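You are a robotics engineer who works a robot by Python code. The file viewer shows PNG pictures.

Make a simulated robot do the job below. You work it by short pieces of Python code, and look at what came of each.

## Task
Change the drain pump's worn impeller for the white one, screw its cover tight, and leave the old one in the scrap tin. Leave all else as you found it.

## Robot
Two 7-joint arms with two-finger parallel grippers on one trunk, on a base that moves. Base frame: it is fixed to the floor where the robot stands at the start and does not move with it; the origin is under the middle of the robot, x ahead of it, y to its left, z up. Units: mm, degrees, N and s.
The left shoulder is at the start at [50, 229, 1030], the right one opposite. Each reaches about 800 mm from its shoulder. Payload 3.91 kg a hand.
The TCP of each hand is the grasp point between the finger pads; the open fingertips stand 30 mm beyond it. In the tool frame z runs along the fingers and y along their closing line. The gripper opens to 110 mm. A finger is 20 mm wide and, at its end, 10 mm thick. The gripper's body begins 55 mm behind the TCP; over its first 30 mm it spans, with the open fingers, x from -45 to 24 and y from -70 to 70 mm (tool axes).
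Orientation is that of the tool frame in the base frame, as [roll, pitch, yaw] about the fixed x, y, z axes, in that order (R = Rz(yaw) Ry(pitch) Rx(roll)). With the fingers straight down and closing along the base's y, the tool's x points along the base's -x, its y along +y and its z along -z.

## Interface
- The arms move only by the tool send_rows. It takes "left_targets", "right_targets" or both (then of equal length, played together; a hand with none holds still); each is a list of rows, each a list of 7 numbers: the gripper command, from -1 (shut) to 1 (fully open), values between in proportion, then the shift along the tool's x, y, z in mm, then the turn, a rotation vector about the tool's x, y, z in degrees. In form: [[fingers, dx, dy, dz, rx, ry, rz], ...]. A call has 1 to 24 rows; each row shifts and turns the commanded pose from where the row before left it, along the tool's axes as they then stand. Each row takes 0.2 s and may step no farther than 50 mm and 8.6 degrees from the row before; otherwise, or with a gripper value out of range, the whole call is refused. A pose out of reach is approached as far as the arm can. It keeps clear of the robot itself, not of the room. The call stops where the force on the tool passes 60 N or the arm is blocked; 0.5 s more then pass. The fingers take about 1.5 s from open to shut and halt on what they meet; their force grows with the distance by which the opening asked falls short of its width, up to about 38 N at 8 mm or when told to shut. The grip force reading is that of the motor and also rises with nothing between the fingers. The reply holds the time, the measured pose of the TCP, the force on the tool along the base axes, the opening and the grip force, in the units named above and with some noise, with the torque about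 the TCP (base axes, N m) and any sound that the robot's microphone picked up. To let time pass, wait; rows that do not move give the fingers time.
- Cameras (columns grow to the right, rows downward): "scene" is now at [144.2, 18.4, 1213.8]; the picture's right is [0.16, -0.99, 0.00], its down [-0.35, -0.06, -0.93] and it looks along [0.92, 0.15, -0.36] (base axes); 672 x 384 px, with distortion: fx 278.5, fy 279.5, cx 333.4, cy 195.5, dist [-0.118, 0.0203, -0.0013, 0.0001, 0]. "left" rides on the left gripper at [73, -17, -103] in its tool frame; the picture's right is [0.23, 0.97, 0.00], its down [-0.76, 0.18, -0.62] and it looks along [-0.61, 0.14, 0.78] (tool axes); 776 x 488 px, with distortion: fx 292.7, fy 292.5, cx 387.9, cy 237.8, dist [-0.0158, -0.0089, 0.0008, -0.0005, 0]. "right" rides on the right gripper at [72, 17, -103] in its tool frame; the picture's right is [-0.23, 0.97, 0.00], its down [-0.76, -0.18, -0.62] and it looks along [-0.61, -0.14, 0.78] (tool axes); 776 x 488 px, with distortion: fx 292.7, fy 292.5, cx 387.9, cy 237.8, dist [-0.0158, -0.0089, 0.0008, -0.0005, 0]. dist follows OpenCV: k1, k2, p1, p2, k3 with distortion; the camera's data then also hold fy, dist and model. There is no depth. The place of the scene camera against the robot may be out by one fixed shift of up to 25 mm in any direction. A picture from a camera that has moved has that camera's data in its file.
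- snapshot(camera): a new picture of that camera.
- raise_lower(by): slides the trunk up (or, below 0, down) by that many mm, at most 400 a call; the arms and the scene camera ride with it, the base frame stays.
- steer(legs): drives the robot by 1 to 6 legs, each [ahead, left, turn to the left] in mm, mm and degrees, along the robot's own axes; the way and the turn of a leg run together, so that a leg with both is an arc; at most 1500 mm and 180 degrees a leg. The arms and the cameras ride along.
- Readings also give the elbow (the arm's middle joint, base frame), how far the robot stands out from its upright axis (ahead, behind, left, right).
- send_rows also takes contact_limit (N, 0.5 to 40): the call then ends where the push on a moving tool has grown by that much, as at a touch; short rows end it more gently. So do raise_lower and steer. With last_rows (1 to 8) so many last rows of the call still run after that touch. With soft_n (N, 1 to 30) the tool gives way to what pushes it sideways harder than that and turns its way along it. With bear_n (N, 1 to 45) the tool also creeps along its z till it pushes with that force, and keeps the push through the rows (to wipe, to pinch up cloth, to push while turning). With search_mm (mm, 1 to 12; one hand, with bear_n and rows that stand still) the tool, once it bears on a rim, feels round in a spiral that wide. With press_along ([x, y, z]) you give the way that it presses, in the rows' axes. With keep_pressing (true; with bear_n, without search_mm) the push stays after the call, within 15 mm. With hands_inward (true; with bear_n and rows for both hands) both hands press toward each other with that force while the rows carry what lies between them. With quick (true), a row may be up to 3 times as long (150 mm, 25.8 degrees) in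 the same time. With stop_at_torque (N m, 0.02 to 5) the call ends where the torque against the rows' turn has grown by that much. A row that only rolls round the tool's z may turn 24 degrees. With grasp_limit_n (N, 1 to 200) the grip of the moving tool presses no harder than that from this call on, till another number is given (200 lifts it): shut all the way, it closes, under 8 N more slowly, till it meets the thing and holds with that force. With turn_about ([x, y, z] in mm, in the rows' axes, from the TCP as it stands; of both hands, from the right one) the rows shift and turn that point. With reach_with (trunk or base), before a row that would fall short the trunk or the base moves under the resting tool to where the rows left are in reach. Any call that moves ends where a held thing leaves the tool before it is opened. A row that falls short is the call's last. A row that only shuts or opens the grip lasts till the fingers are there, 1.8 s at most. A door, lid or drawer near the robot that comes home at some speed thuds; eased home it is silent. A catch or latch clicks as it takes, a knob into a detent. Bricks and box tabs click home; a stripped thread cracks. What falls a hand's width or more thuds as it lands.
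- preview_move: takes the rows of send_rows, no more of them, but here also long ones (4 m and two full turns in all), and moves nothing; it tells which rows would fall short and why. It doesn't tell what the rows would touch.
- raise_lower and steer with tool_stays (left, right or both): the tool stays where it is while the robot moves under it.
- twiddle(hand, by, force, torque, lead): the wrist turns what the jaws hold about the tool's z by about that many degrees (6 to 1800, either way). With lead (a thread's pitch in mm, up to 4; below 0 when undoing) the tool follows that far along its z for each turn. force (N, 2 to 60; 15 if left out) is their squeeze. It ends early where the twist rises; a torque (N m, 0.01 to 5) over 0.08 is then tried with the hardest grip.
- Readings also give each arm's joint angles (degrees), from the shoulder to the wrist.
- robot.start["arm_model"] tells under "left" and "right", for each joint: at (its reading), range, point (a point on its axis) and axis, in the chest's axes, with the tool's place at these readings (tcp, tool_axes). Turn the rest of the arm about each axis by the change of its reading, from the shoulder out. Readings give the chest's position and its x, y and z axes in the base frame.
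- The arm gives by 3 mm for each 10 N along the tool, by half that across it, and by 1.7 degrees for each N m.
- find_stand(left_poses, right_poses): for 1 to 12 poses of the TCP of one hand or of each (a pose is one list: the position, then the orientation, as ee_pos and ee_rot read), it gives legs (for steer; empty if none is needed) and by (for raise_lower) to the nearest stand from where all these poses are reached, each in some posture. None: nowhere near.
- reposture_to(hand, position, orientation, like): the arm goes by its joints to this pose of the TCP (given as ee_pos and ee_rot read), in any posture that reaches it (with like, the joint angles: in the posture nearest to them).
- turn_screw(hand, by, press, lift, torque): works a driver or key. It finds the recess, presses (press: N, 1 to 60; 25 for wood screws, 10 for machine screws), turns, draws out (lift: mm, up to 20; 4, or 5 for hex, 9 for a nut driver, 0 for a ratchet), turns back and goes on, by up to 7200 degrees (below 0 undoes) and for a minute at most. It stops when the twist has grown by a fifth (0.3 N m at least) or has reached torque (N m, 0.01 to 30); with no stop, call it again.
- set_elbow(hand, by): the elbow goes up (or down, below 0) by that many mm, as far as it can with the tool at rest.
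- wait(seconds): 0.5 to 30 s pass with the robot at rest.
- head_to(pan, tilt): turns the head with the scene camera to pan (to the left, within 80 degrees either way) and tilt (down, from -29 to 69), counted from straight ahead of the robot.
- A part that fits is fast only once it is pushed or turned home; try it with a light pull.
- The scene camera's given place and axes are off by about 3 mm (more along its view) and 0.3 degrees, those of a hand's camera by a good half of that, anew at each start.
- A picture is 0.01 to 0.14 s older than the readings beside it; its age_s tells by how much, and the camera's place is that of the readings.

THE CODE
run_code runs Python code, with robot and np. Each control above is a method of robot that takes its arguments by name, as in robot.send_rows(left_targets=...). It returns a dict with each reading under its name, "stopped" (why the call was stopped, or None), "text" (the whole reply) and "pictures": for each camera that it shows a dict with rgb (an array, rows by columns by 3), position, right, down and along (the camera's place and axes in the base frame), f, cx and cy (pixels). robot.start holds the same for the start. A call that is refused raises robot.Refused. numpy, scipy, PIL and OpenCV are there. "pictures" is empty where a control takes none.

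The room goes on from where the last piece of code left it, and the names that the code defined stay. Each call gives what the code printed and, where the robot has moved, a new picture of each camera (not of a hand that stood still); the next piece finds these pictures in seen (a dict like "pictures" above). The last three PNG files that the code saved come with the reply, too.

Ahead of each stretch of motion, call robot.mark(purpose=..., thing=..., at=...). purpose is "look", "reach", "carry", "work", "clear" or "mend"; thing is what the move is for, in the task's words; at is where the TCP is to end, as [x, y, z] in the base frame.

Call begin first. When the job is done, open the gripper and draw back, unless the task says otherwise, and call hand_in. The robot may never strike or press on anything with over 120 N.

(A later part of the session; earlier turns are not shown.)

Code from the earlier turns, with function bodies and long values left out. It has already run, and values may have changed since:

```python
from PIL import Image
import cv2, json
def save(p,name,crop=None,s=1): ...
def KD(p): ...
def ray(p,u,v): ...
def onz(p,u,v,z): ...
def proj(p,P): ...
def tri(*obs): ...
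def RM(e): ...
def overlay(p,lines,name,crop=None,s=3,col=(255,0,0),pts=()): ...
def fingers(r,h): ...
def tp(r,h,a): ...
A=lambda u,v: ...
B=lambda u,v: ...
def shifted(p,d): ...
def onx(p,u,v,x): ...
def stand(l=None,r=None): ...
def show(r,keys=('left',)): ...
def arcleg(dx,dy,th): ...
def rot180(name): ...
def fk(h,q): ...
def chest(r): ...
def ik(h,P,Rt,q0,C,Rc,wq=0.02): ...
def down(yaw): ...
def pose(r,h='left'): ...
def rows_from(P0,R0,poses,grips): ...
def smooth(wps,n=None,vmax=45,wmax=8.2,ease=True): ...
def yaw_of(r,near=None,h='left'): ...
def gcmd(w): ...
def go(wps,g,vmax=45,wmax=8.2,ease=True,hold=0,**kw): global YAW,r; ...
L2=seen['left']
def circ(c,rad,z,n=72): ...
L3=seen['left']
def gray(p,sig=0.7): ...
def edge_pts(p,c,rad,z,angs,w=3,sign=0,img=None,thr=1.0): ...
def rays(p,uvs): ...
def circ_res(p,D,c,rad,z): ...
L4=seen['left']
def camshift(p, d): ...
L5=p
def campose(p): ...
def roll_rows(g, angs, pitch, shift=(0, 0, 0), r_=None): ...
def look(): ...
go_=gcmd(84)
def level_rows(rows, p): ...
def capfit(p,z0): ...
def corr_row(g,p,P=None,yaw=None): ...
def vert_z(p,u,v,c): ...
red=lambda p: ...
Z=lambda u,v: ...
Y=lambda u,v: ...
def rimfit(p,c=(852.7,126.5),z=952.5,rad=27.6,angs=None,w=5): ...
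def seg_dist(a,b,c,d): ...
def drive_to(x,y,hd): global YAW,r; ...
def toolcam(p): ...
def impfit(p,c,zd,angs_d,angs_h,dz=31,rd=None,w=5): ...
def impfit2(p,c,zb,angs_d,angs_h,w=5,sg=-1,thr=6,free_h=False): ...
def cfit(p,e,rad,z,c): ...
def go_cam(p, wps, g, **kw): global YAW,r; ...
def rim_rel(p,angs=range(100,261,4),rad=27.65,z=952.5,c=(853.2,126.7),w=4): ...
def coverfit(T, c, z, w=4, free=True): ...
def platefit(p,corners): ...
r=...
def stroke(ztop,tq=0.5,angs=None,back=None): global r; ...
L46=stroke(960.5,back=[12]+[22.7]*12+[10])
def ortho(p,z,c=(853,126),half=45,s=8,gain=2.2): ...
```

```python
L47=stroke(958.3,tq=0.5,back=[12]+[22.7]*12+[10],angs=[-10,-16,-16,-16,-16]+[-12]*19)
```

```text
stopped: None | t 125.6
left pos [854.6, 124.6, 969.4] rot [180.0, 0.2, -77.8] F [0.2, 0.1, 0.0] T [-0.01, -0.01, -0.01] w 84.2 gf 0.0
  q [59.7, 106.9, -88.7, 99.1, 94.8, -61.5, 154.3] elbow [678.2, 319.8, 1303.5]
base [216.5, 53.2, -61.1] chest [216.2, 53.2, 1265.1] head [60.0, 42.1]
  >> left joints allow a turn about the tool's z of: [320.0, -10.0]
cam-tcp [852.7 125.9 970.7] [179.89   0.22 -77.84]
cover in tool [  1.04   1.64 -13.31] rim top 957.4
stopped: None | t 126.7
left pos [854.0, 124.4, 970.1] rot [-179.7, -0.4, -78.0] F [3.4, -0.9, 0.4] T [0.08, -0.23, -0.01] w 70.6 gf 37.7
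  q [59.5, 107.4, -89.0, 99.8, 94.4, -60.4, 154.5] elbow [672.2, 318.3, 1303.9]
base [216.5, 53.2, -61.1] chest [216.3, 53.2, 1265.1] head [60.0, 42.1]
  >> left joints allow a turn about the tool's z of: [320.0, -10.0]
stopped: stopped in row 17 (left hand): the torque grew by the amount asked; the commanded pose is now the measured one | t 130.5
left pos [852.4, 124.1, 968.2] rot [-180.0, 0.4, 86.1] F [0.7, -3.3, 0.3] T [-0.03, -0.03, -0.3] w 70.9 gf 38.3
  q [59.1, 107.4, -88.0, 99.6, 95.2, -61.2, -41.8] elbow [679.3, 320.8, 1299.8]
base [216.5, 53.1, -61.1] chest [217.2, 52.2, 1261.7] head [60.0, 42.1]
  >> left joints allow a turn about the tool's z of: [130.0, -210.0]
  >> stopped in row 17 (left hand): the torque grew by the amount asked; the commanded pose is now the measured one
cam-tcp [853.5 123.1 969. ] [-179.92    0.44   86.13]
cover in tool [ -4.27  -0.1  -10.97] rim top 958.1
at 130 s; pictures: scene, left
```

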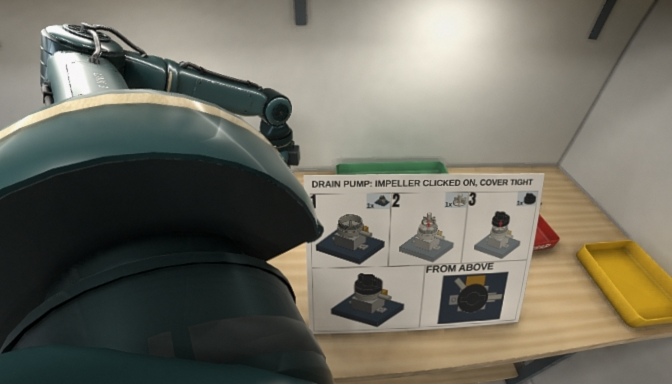

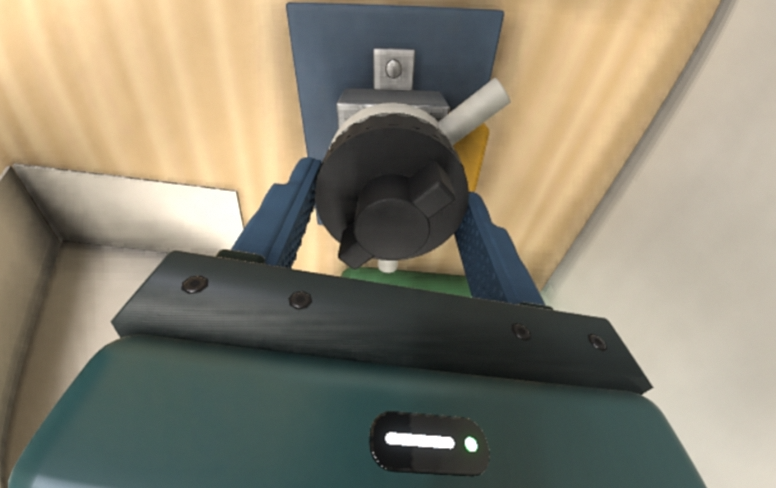

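```python
for i in range(1):
    r=robot.send_rows(left_targets=[[-1,0,0,0,0,0,1.5]]*16,stop_at_torque=1.2);show(r);L48=look()
Image.fromarray(np.hstack([ortho(L47,975,gain=3),ortho(L48,975,gain=3)])).save('a.png')
```

```text
stopped: stopped in row 13 (left hand): the torque grew by the amount asked; the commanded pose is now the measured one | t 133.7
left pos [853.2, 126.1, 967.8] rot [-180.0, 0.1, 72.5] F [1.3, 0.5, -1.1] T [0.01, -0.01, -0.14] w 70.6 gf 37.5
  q [58.4, 107.6, -87.7, 99.5, 95.3, -61.0, -55.6] elbow [676.8, 319.2, 1300.1]
base [216.5, 53.2, -61.1] chest [217.0, 54.1, 1262.0] head [60.0, 42.1]
  >> left joints allow a turn about the tool's z of: [110.0, -220.0]
  >> stopped in row 13 (left hand): the torque grew by the amount asked; the commanded pose is now the measured one
cam-tcp [854.  126.5 968.5] [179.95   0.18  72.63]
at 134 s; pictures: scene, left, a.png
```

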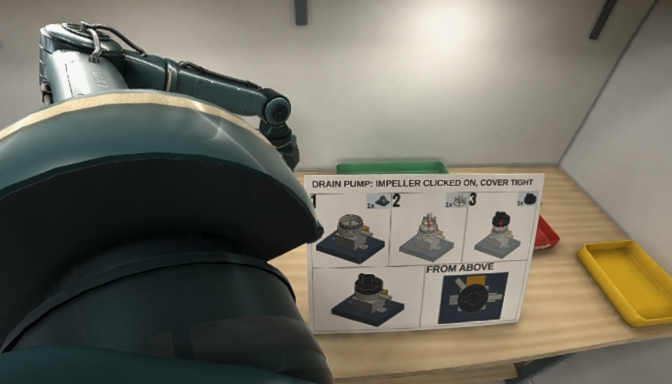

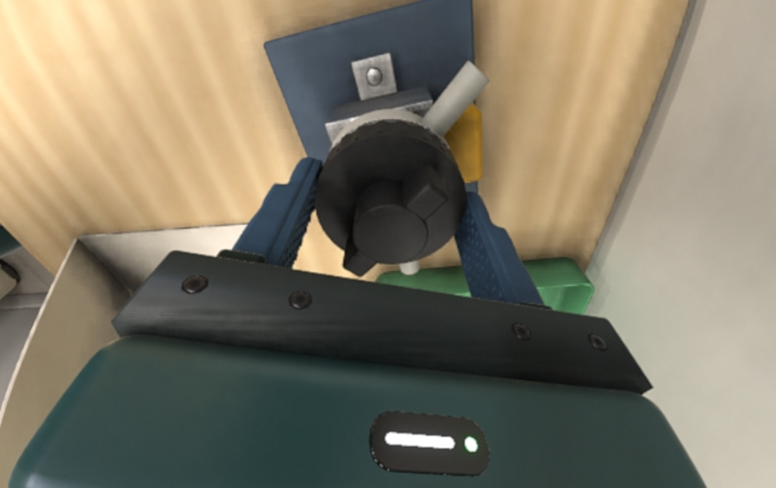

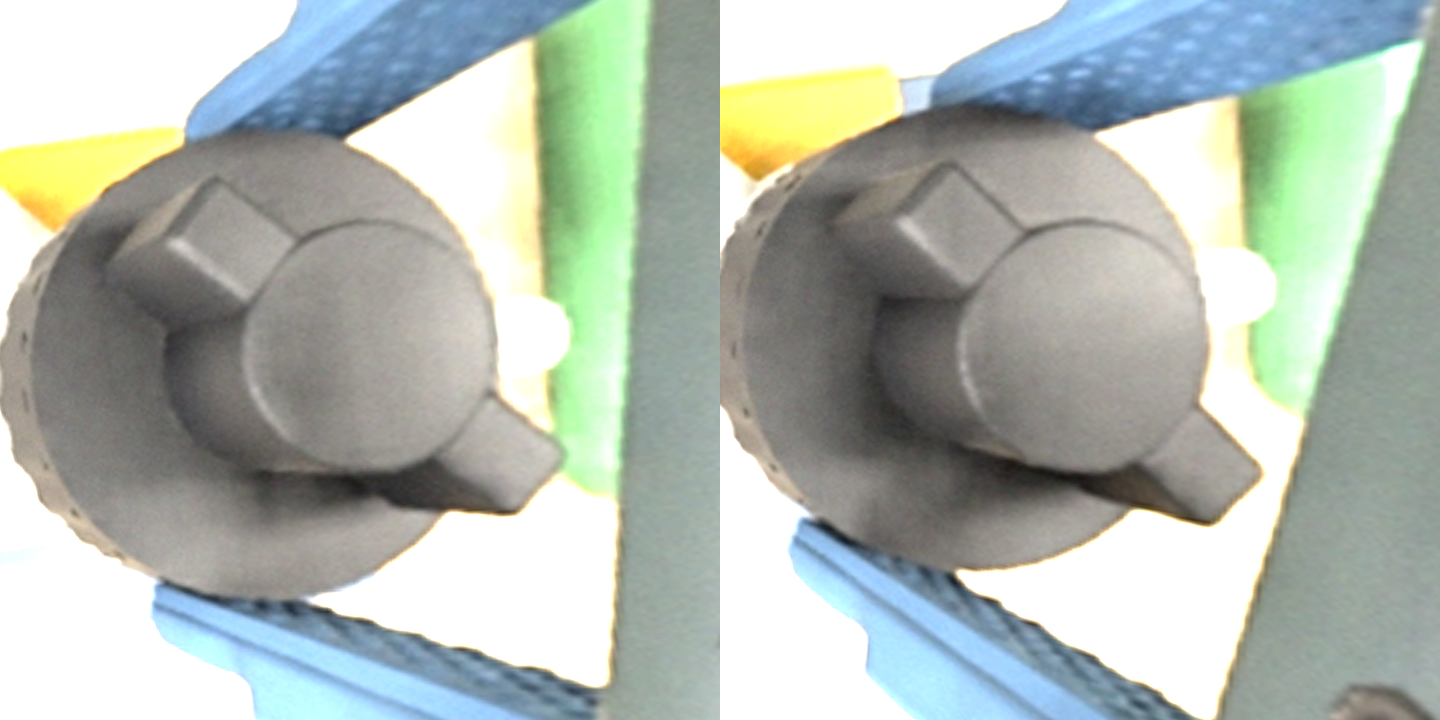

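```python
r=robot.send_rows(left_targets=[[-1,0,0,0,0,0,1.5]]*6,stop_at_torque=1.7);show(r);L49=look()
Image.fromarray(np.hstack([ortho(L48,975,gain=3),ortho(L49,975,gain=3)])).save('a.png')
ims=[np.array(Image.fromarray(np.clip(p['rgb'].astype(float)*2.5,0,255).astype(np.uint8)).crop((310,105,475,290)).resize((495,555),Image.BICUBIC)) for p in (L4,L5,L48,L49)]
Image.fromarray(np.vstack([np.hstack(ims[:2]),np.hstack(ims[2:])])).save('b.png')
```

```text
stopped: stopped in row 5 (left hand): the torque grew by the amount asked; the commanded pose is now the measured one | t 135.7
left pos [853.1, 125.8, 967.8] rot [179.9, 0.0, 69.0] F [0.2, 0.8, 0.1] T [0.01, -0.04, -0.19] w 70.6 gf 38.4
  q [58.1, 107.6, -87.5, 99.6, 95.2, -60.8, -58.9] elbow [671.9, 321.6, 1304.4]
base [216.5, 53.2, -61.1] chest [216.9, 54.0, 1262.0] head [60.0, 42.1]
  >> left joints allow a turn about the tool's z of: [110.0, -230.0]
  >> stopped in row 5 (left hand): the torque grew by the amount asked; the commanded pose is now the measured one
cam-tcp [854.3 125.7 968.4] [1.7987e+02 3.0000e-02 6.9100e+01]
at 136 s; pictures: scene, left, a.png, b.png
```

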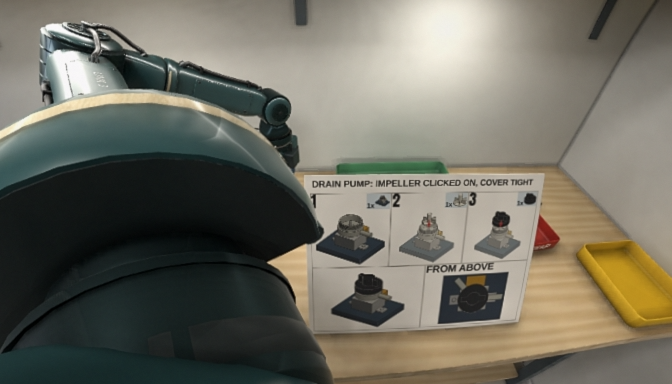

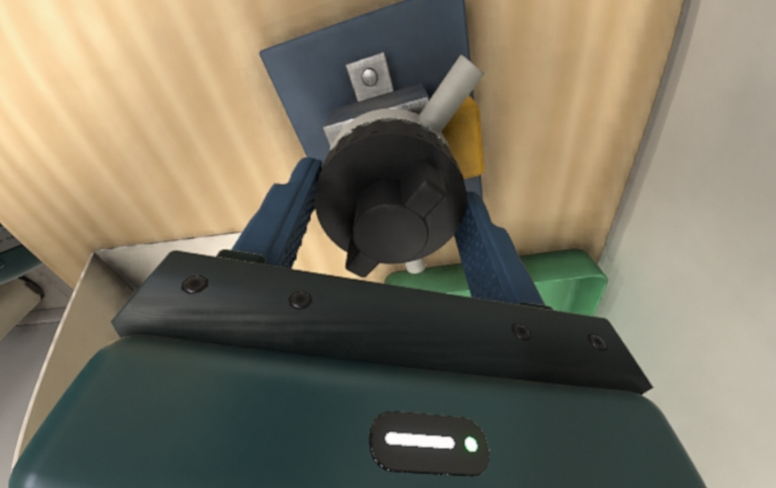

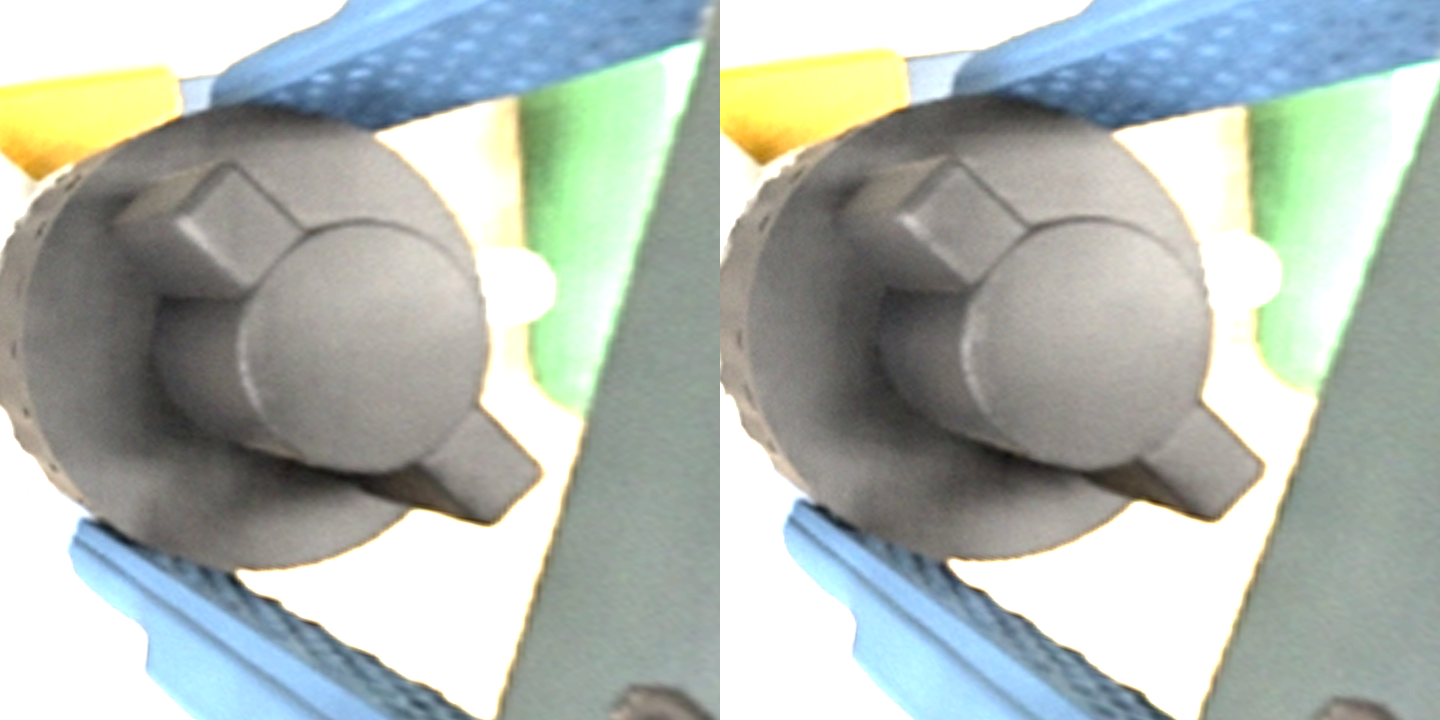

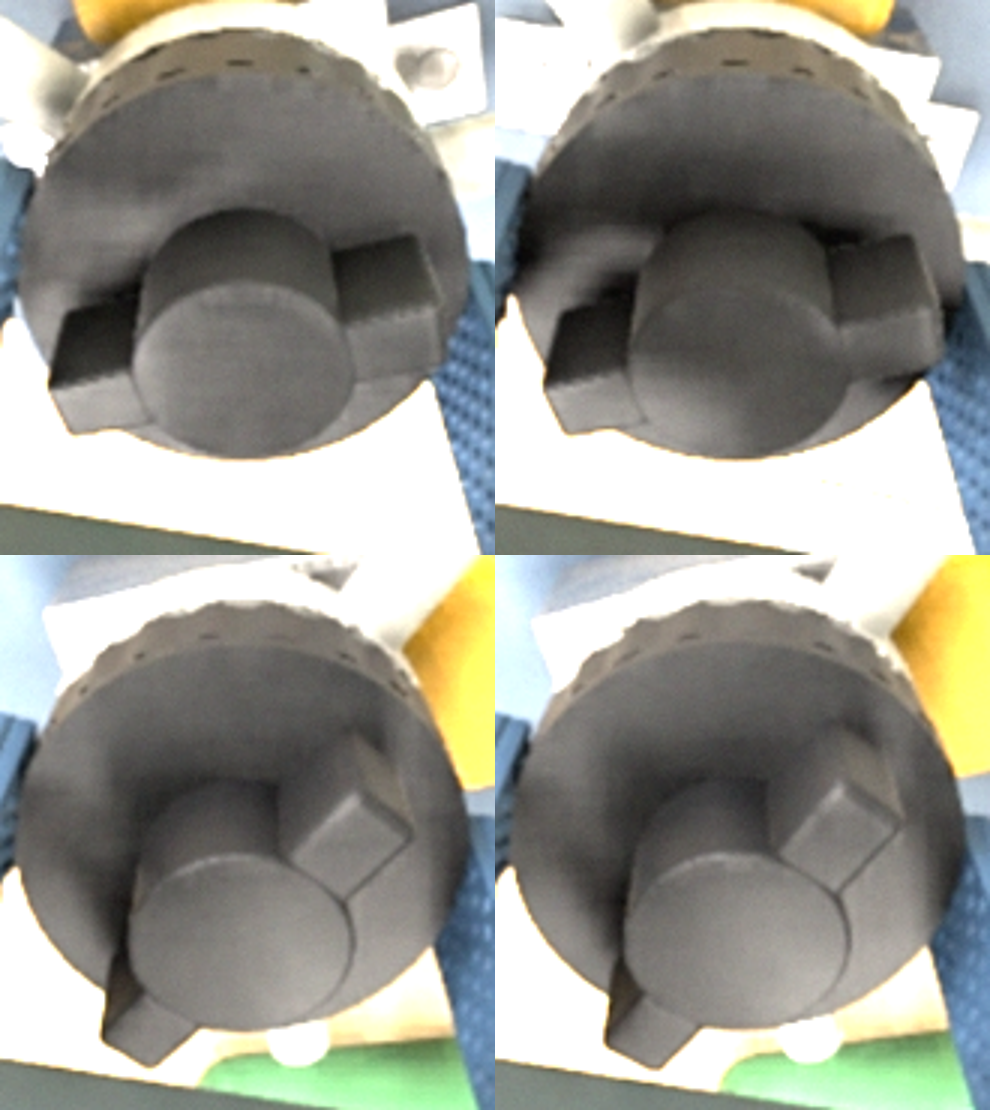

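```python
robot.mark(purpose='clear',thing="drain pump's cover",at=[790,185,1110])
r=robot.send_rows(left_targets=[[gcmd(92),0,0,0,0,0,0],[1,0,0,-15,0,0,0],[1,0,0,-30,0,0,0]]);show(r);L50=look()
YAW=69
go([[838,140,1065,66],[790,180,1110,60]],1);L51=look()
for nm,p0,p1,uv0 in (('plate',L2,L51,(493,13)),('green',L2,L51,(617,164)),('card foot',L2,L51,(387,195))):
    P=onz(p0,*uv0,871 if nm=='plate' else 880 if nm=='green' else 853);print(nm,proj(p1,P).round())
save(L50,'a.png',None,1.6)
```

```text
stopped: None | t 137.0
left pos [854.0, 126.4, 1014.7] rot [179.9, 0.1, 69.9] F [0.5, 0.1, 0.1] T [0.01, 0.0, 0.05] w 109.8 gf 0.1
  q [59.3, 111.1, -81.0, 101.7, 96.9, -68.4, -58.7] elbow [660.7, 331.9, 1311.7]
base [216.5, 53.2, -61.1] chest [216.8, 54.0, 1262.0] head [60.0, 42.1]
  >> left joints allow a turn about the tool's z of: [110.0, -230.0]
cam-tcp [ 854.4  126.3 1014.8] [1.7984e+02 1.4000e-01 7.0040e+01]
stopped: None | t 138.1
left pos [791.0, 180.2, 1107.7] rot [179.9, 0.0, 60.0] F [0.5, 0.1, 0.1] T [0.02, 0.0, -0.01] w 109.8 gf 0.1
  q [64.5, 130.8, -73.7, 116.3, 103.4, -79.7, -72.3] elbow [576.9, 385.0, 1345.7]
base [216.4, 53.2, -61.1] chest [216.6, 52.9, 1260.5] head [60.0, 42.0]
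  >> left joints allow a turn about the tool's z of: [100.0, -270.0]
cam-tcp [ 790.5  178.8 1109.7] [179.86   0.22  60.07]
plate [[491.  31.]]
green [[596. 185.]]
card foot [[375. 198.]]
at 138 s; pictures: scene, left, a.png
```

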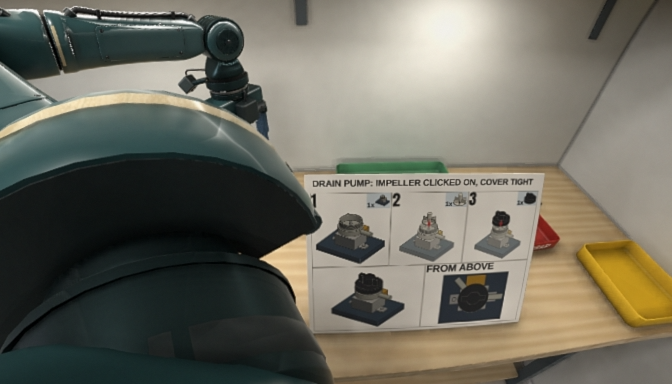

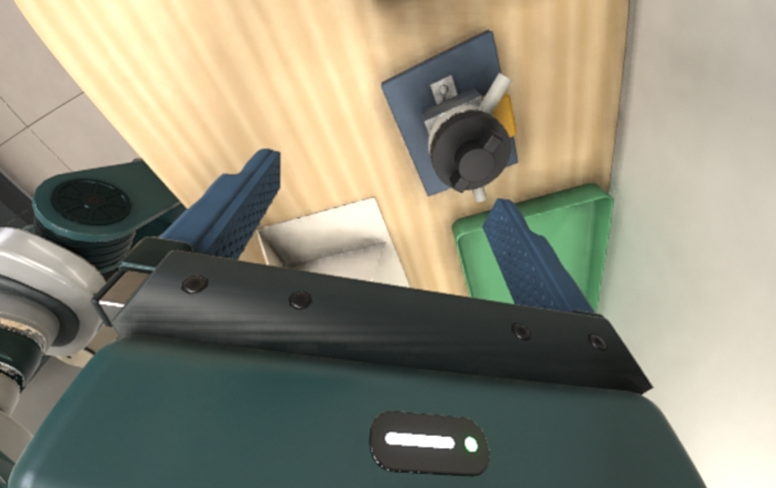

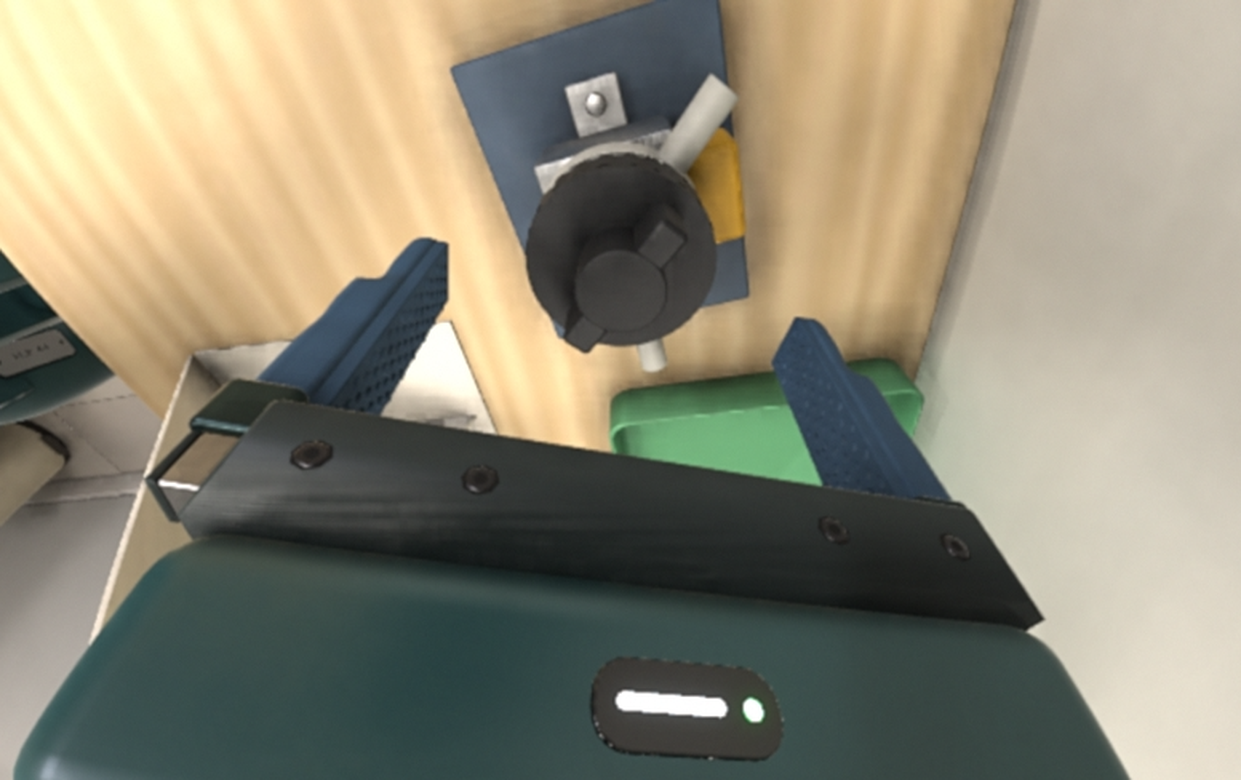

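Request:
hand_in()

```text
Handed in.
```

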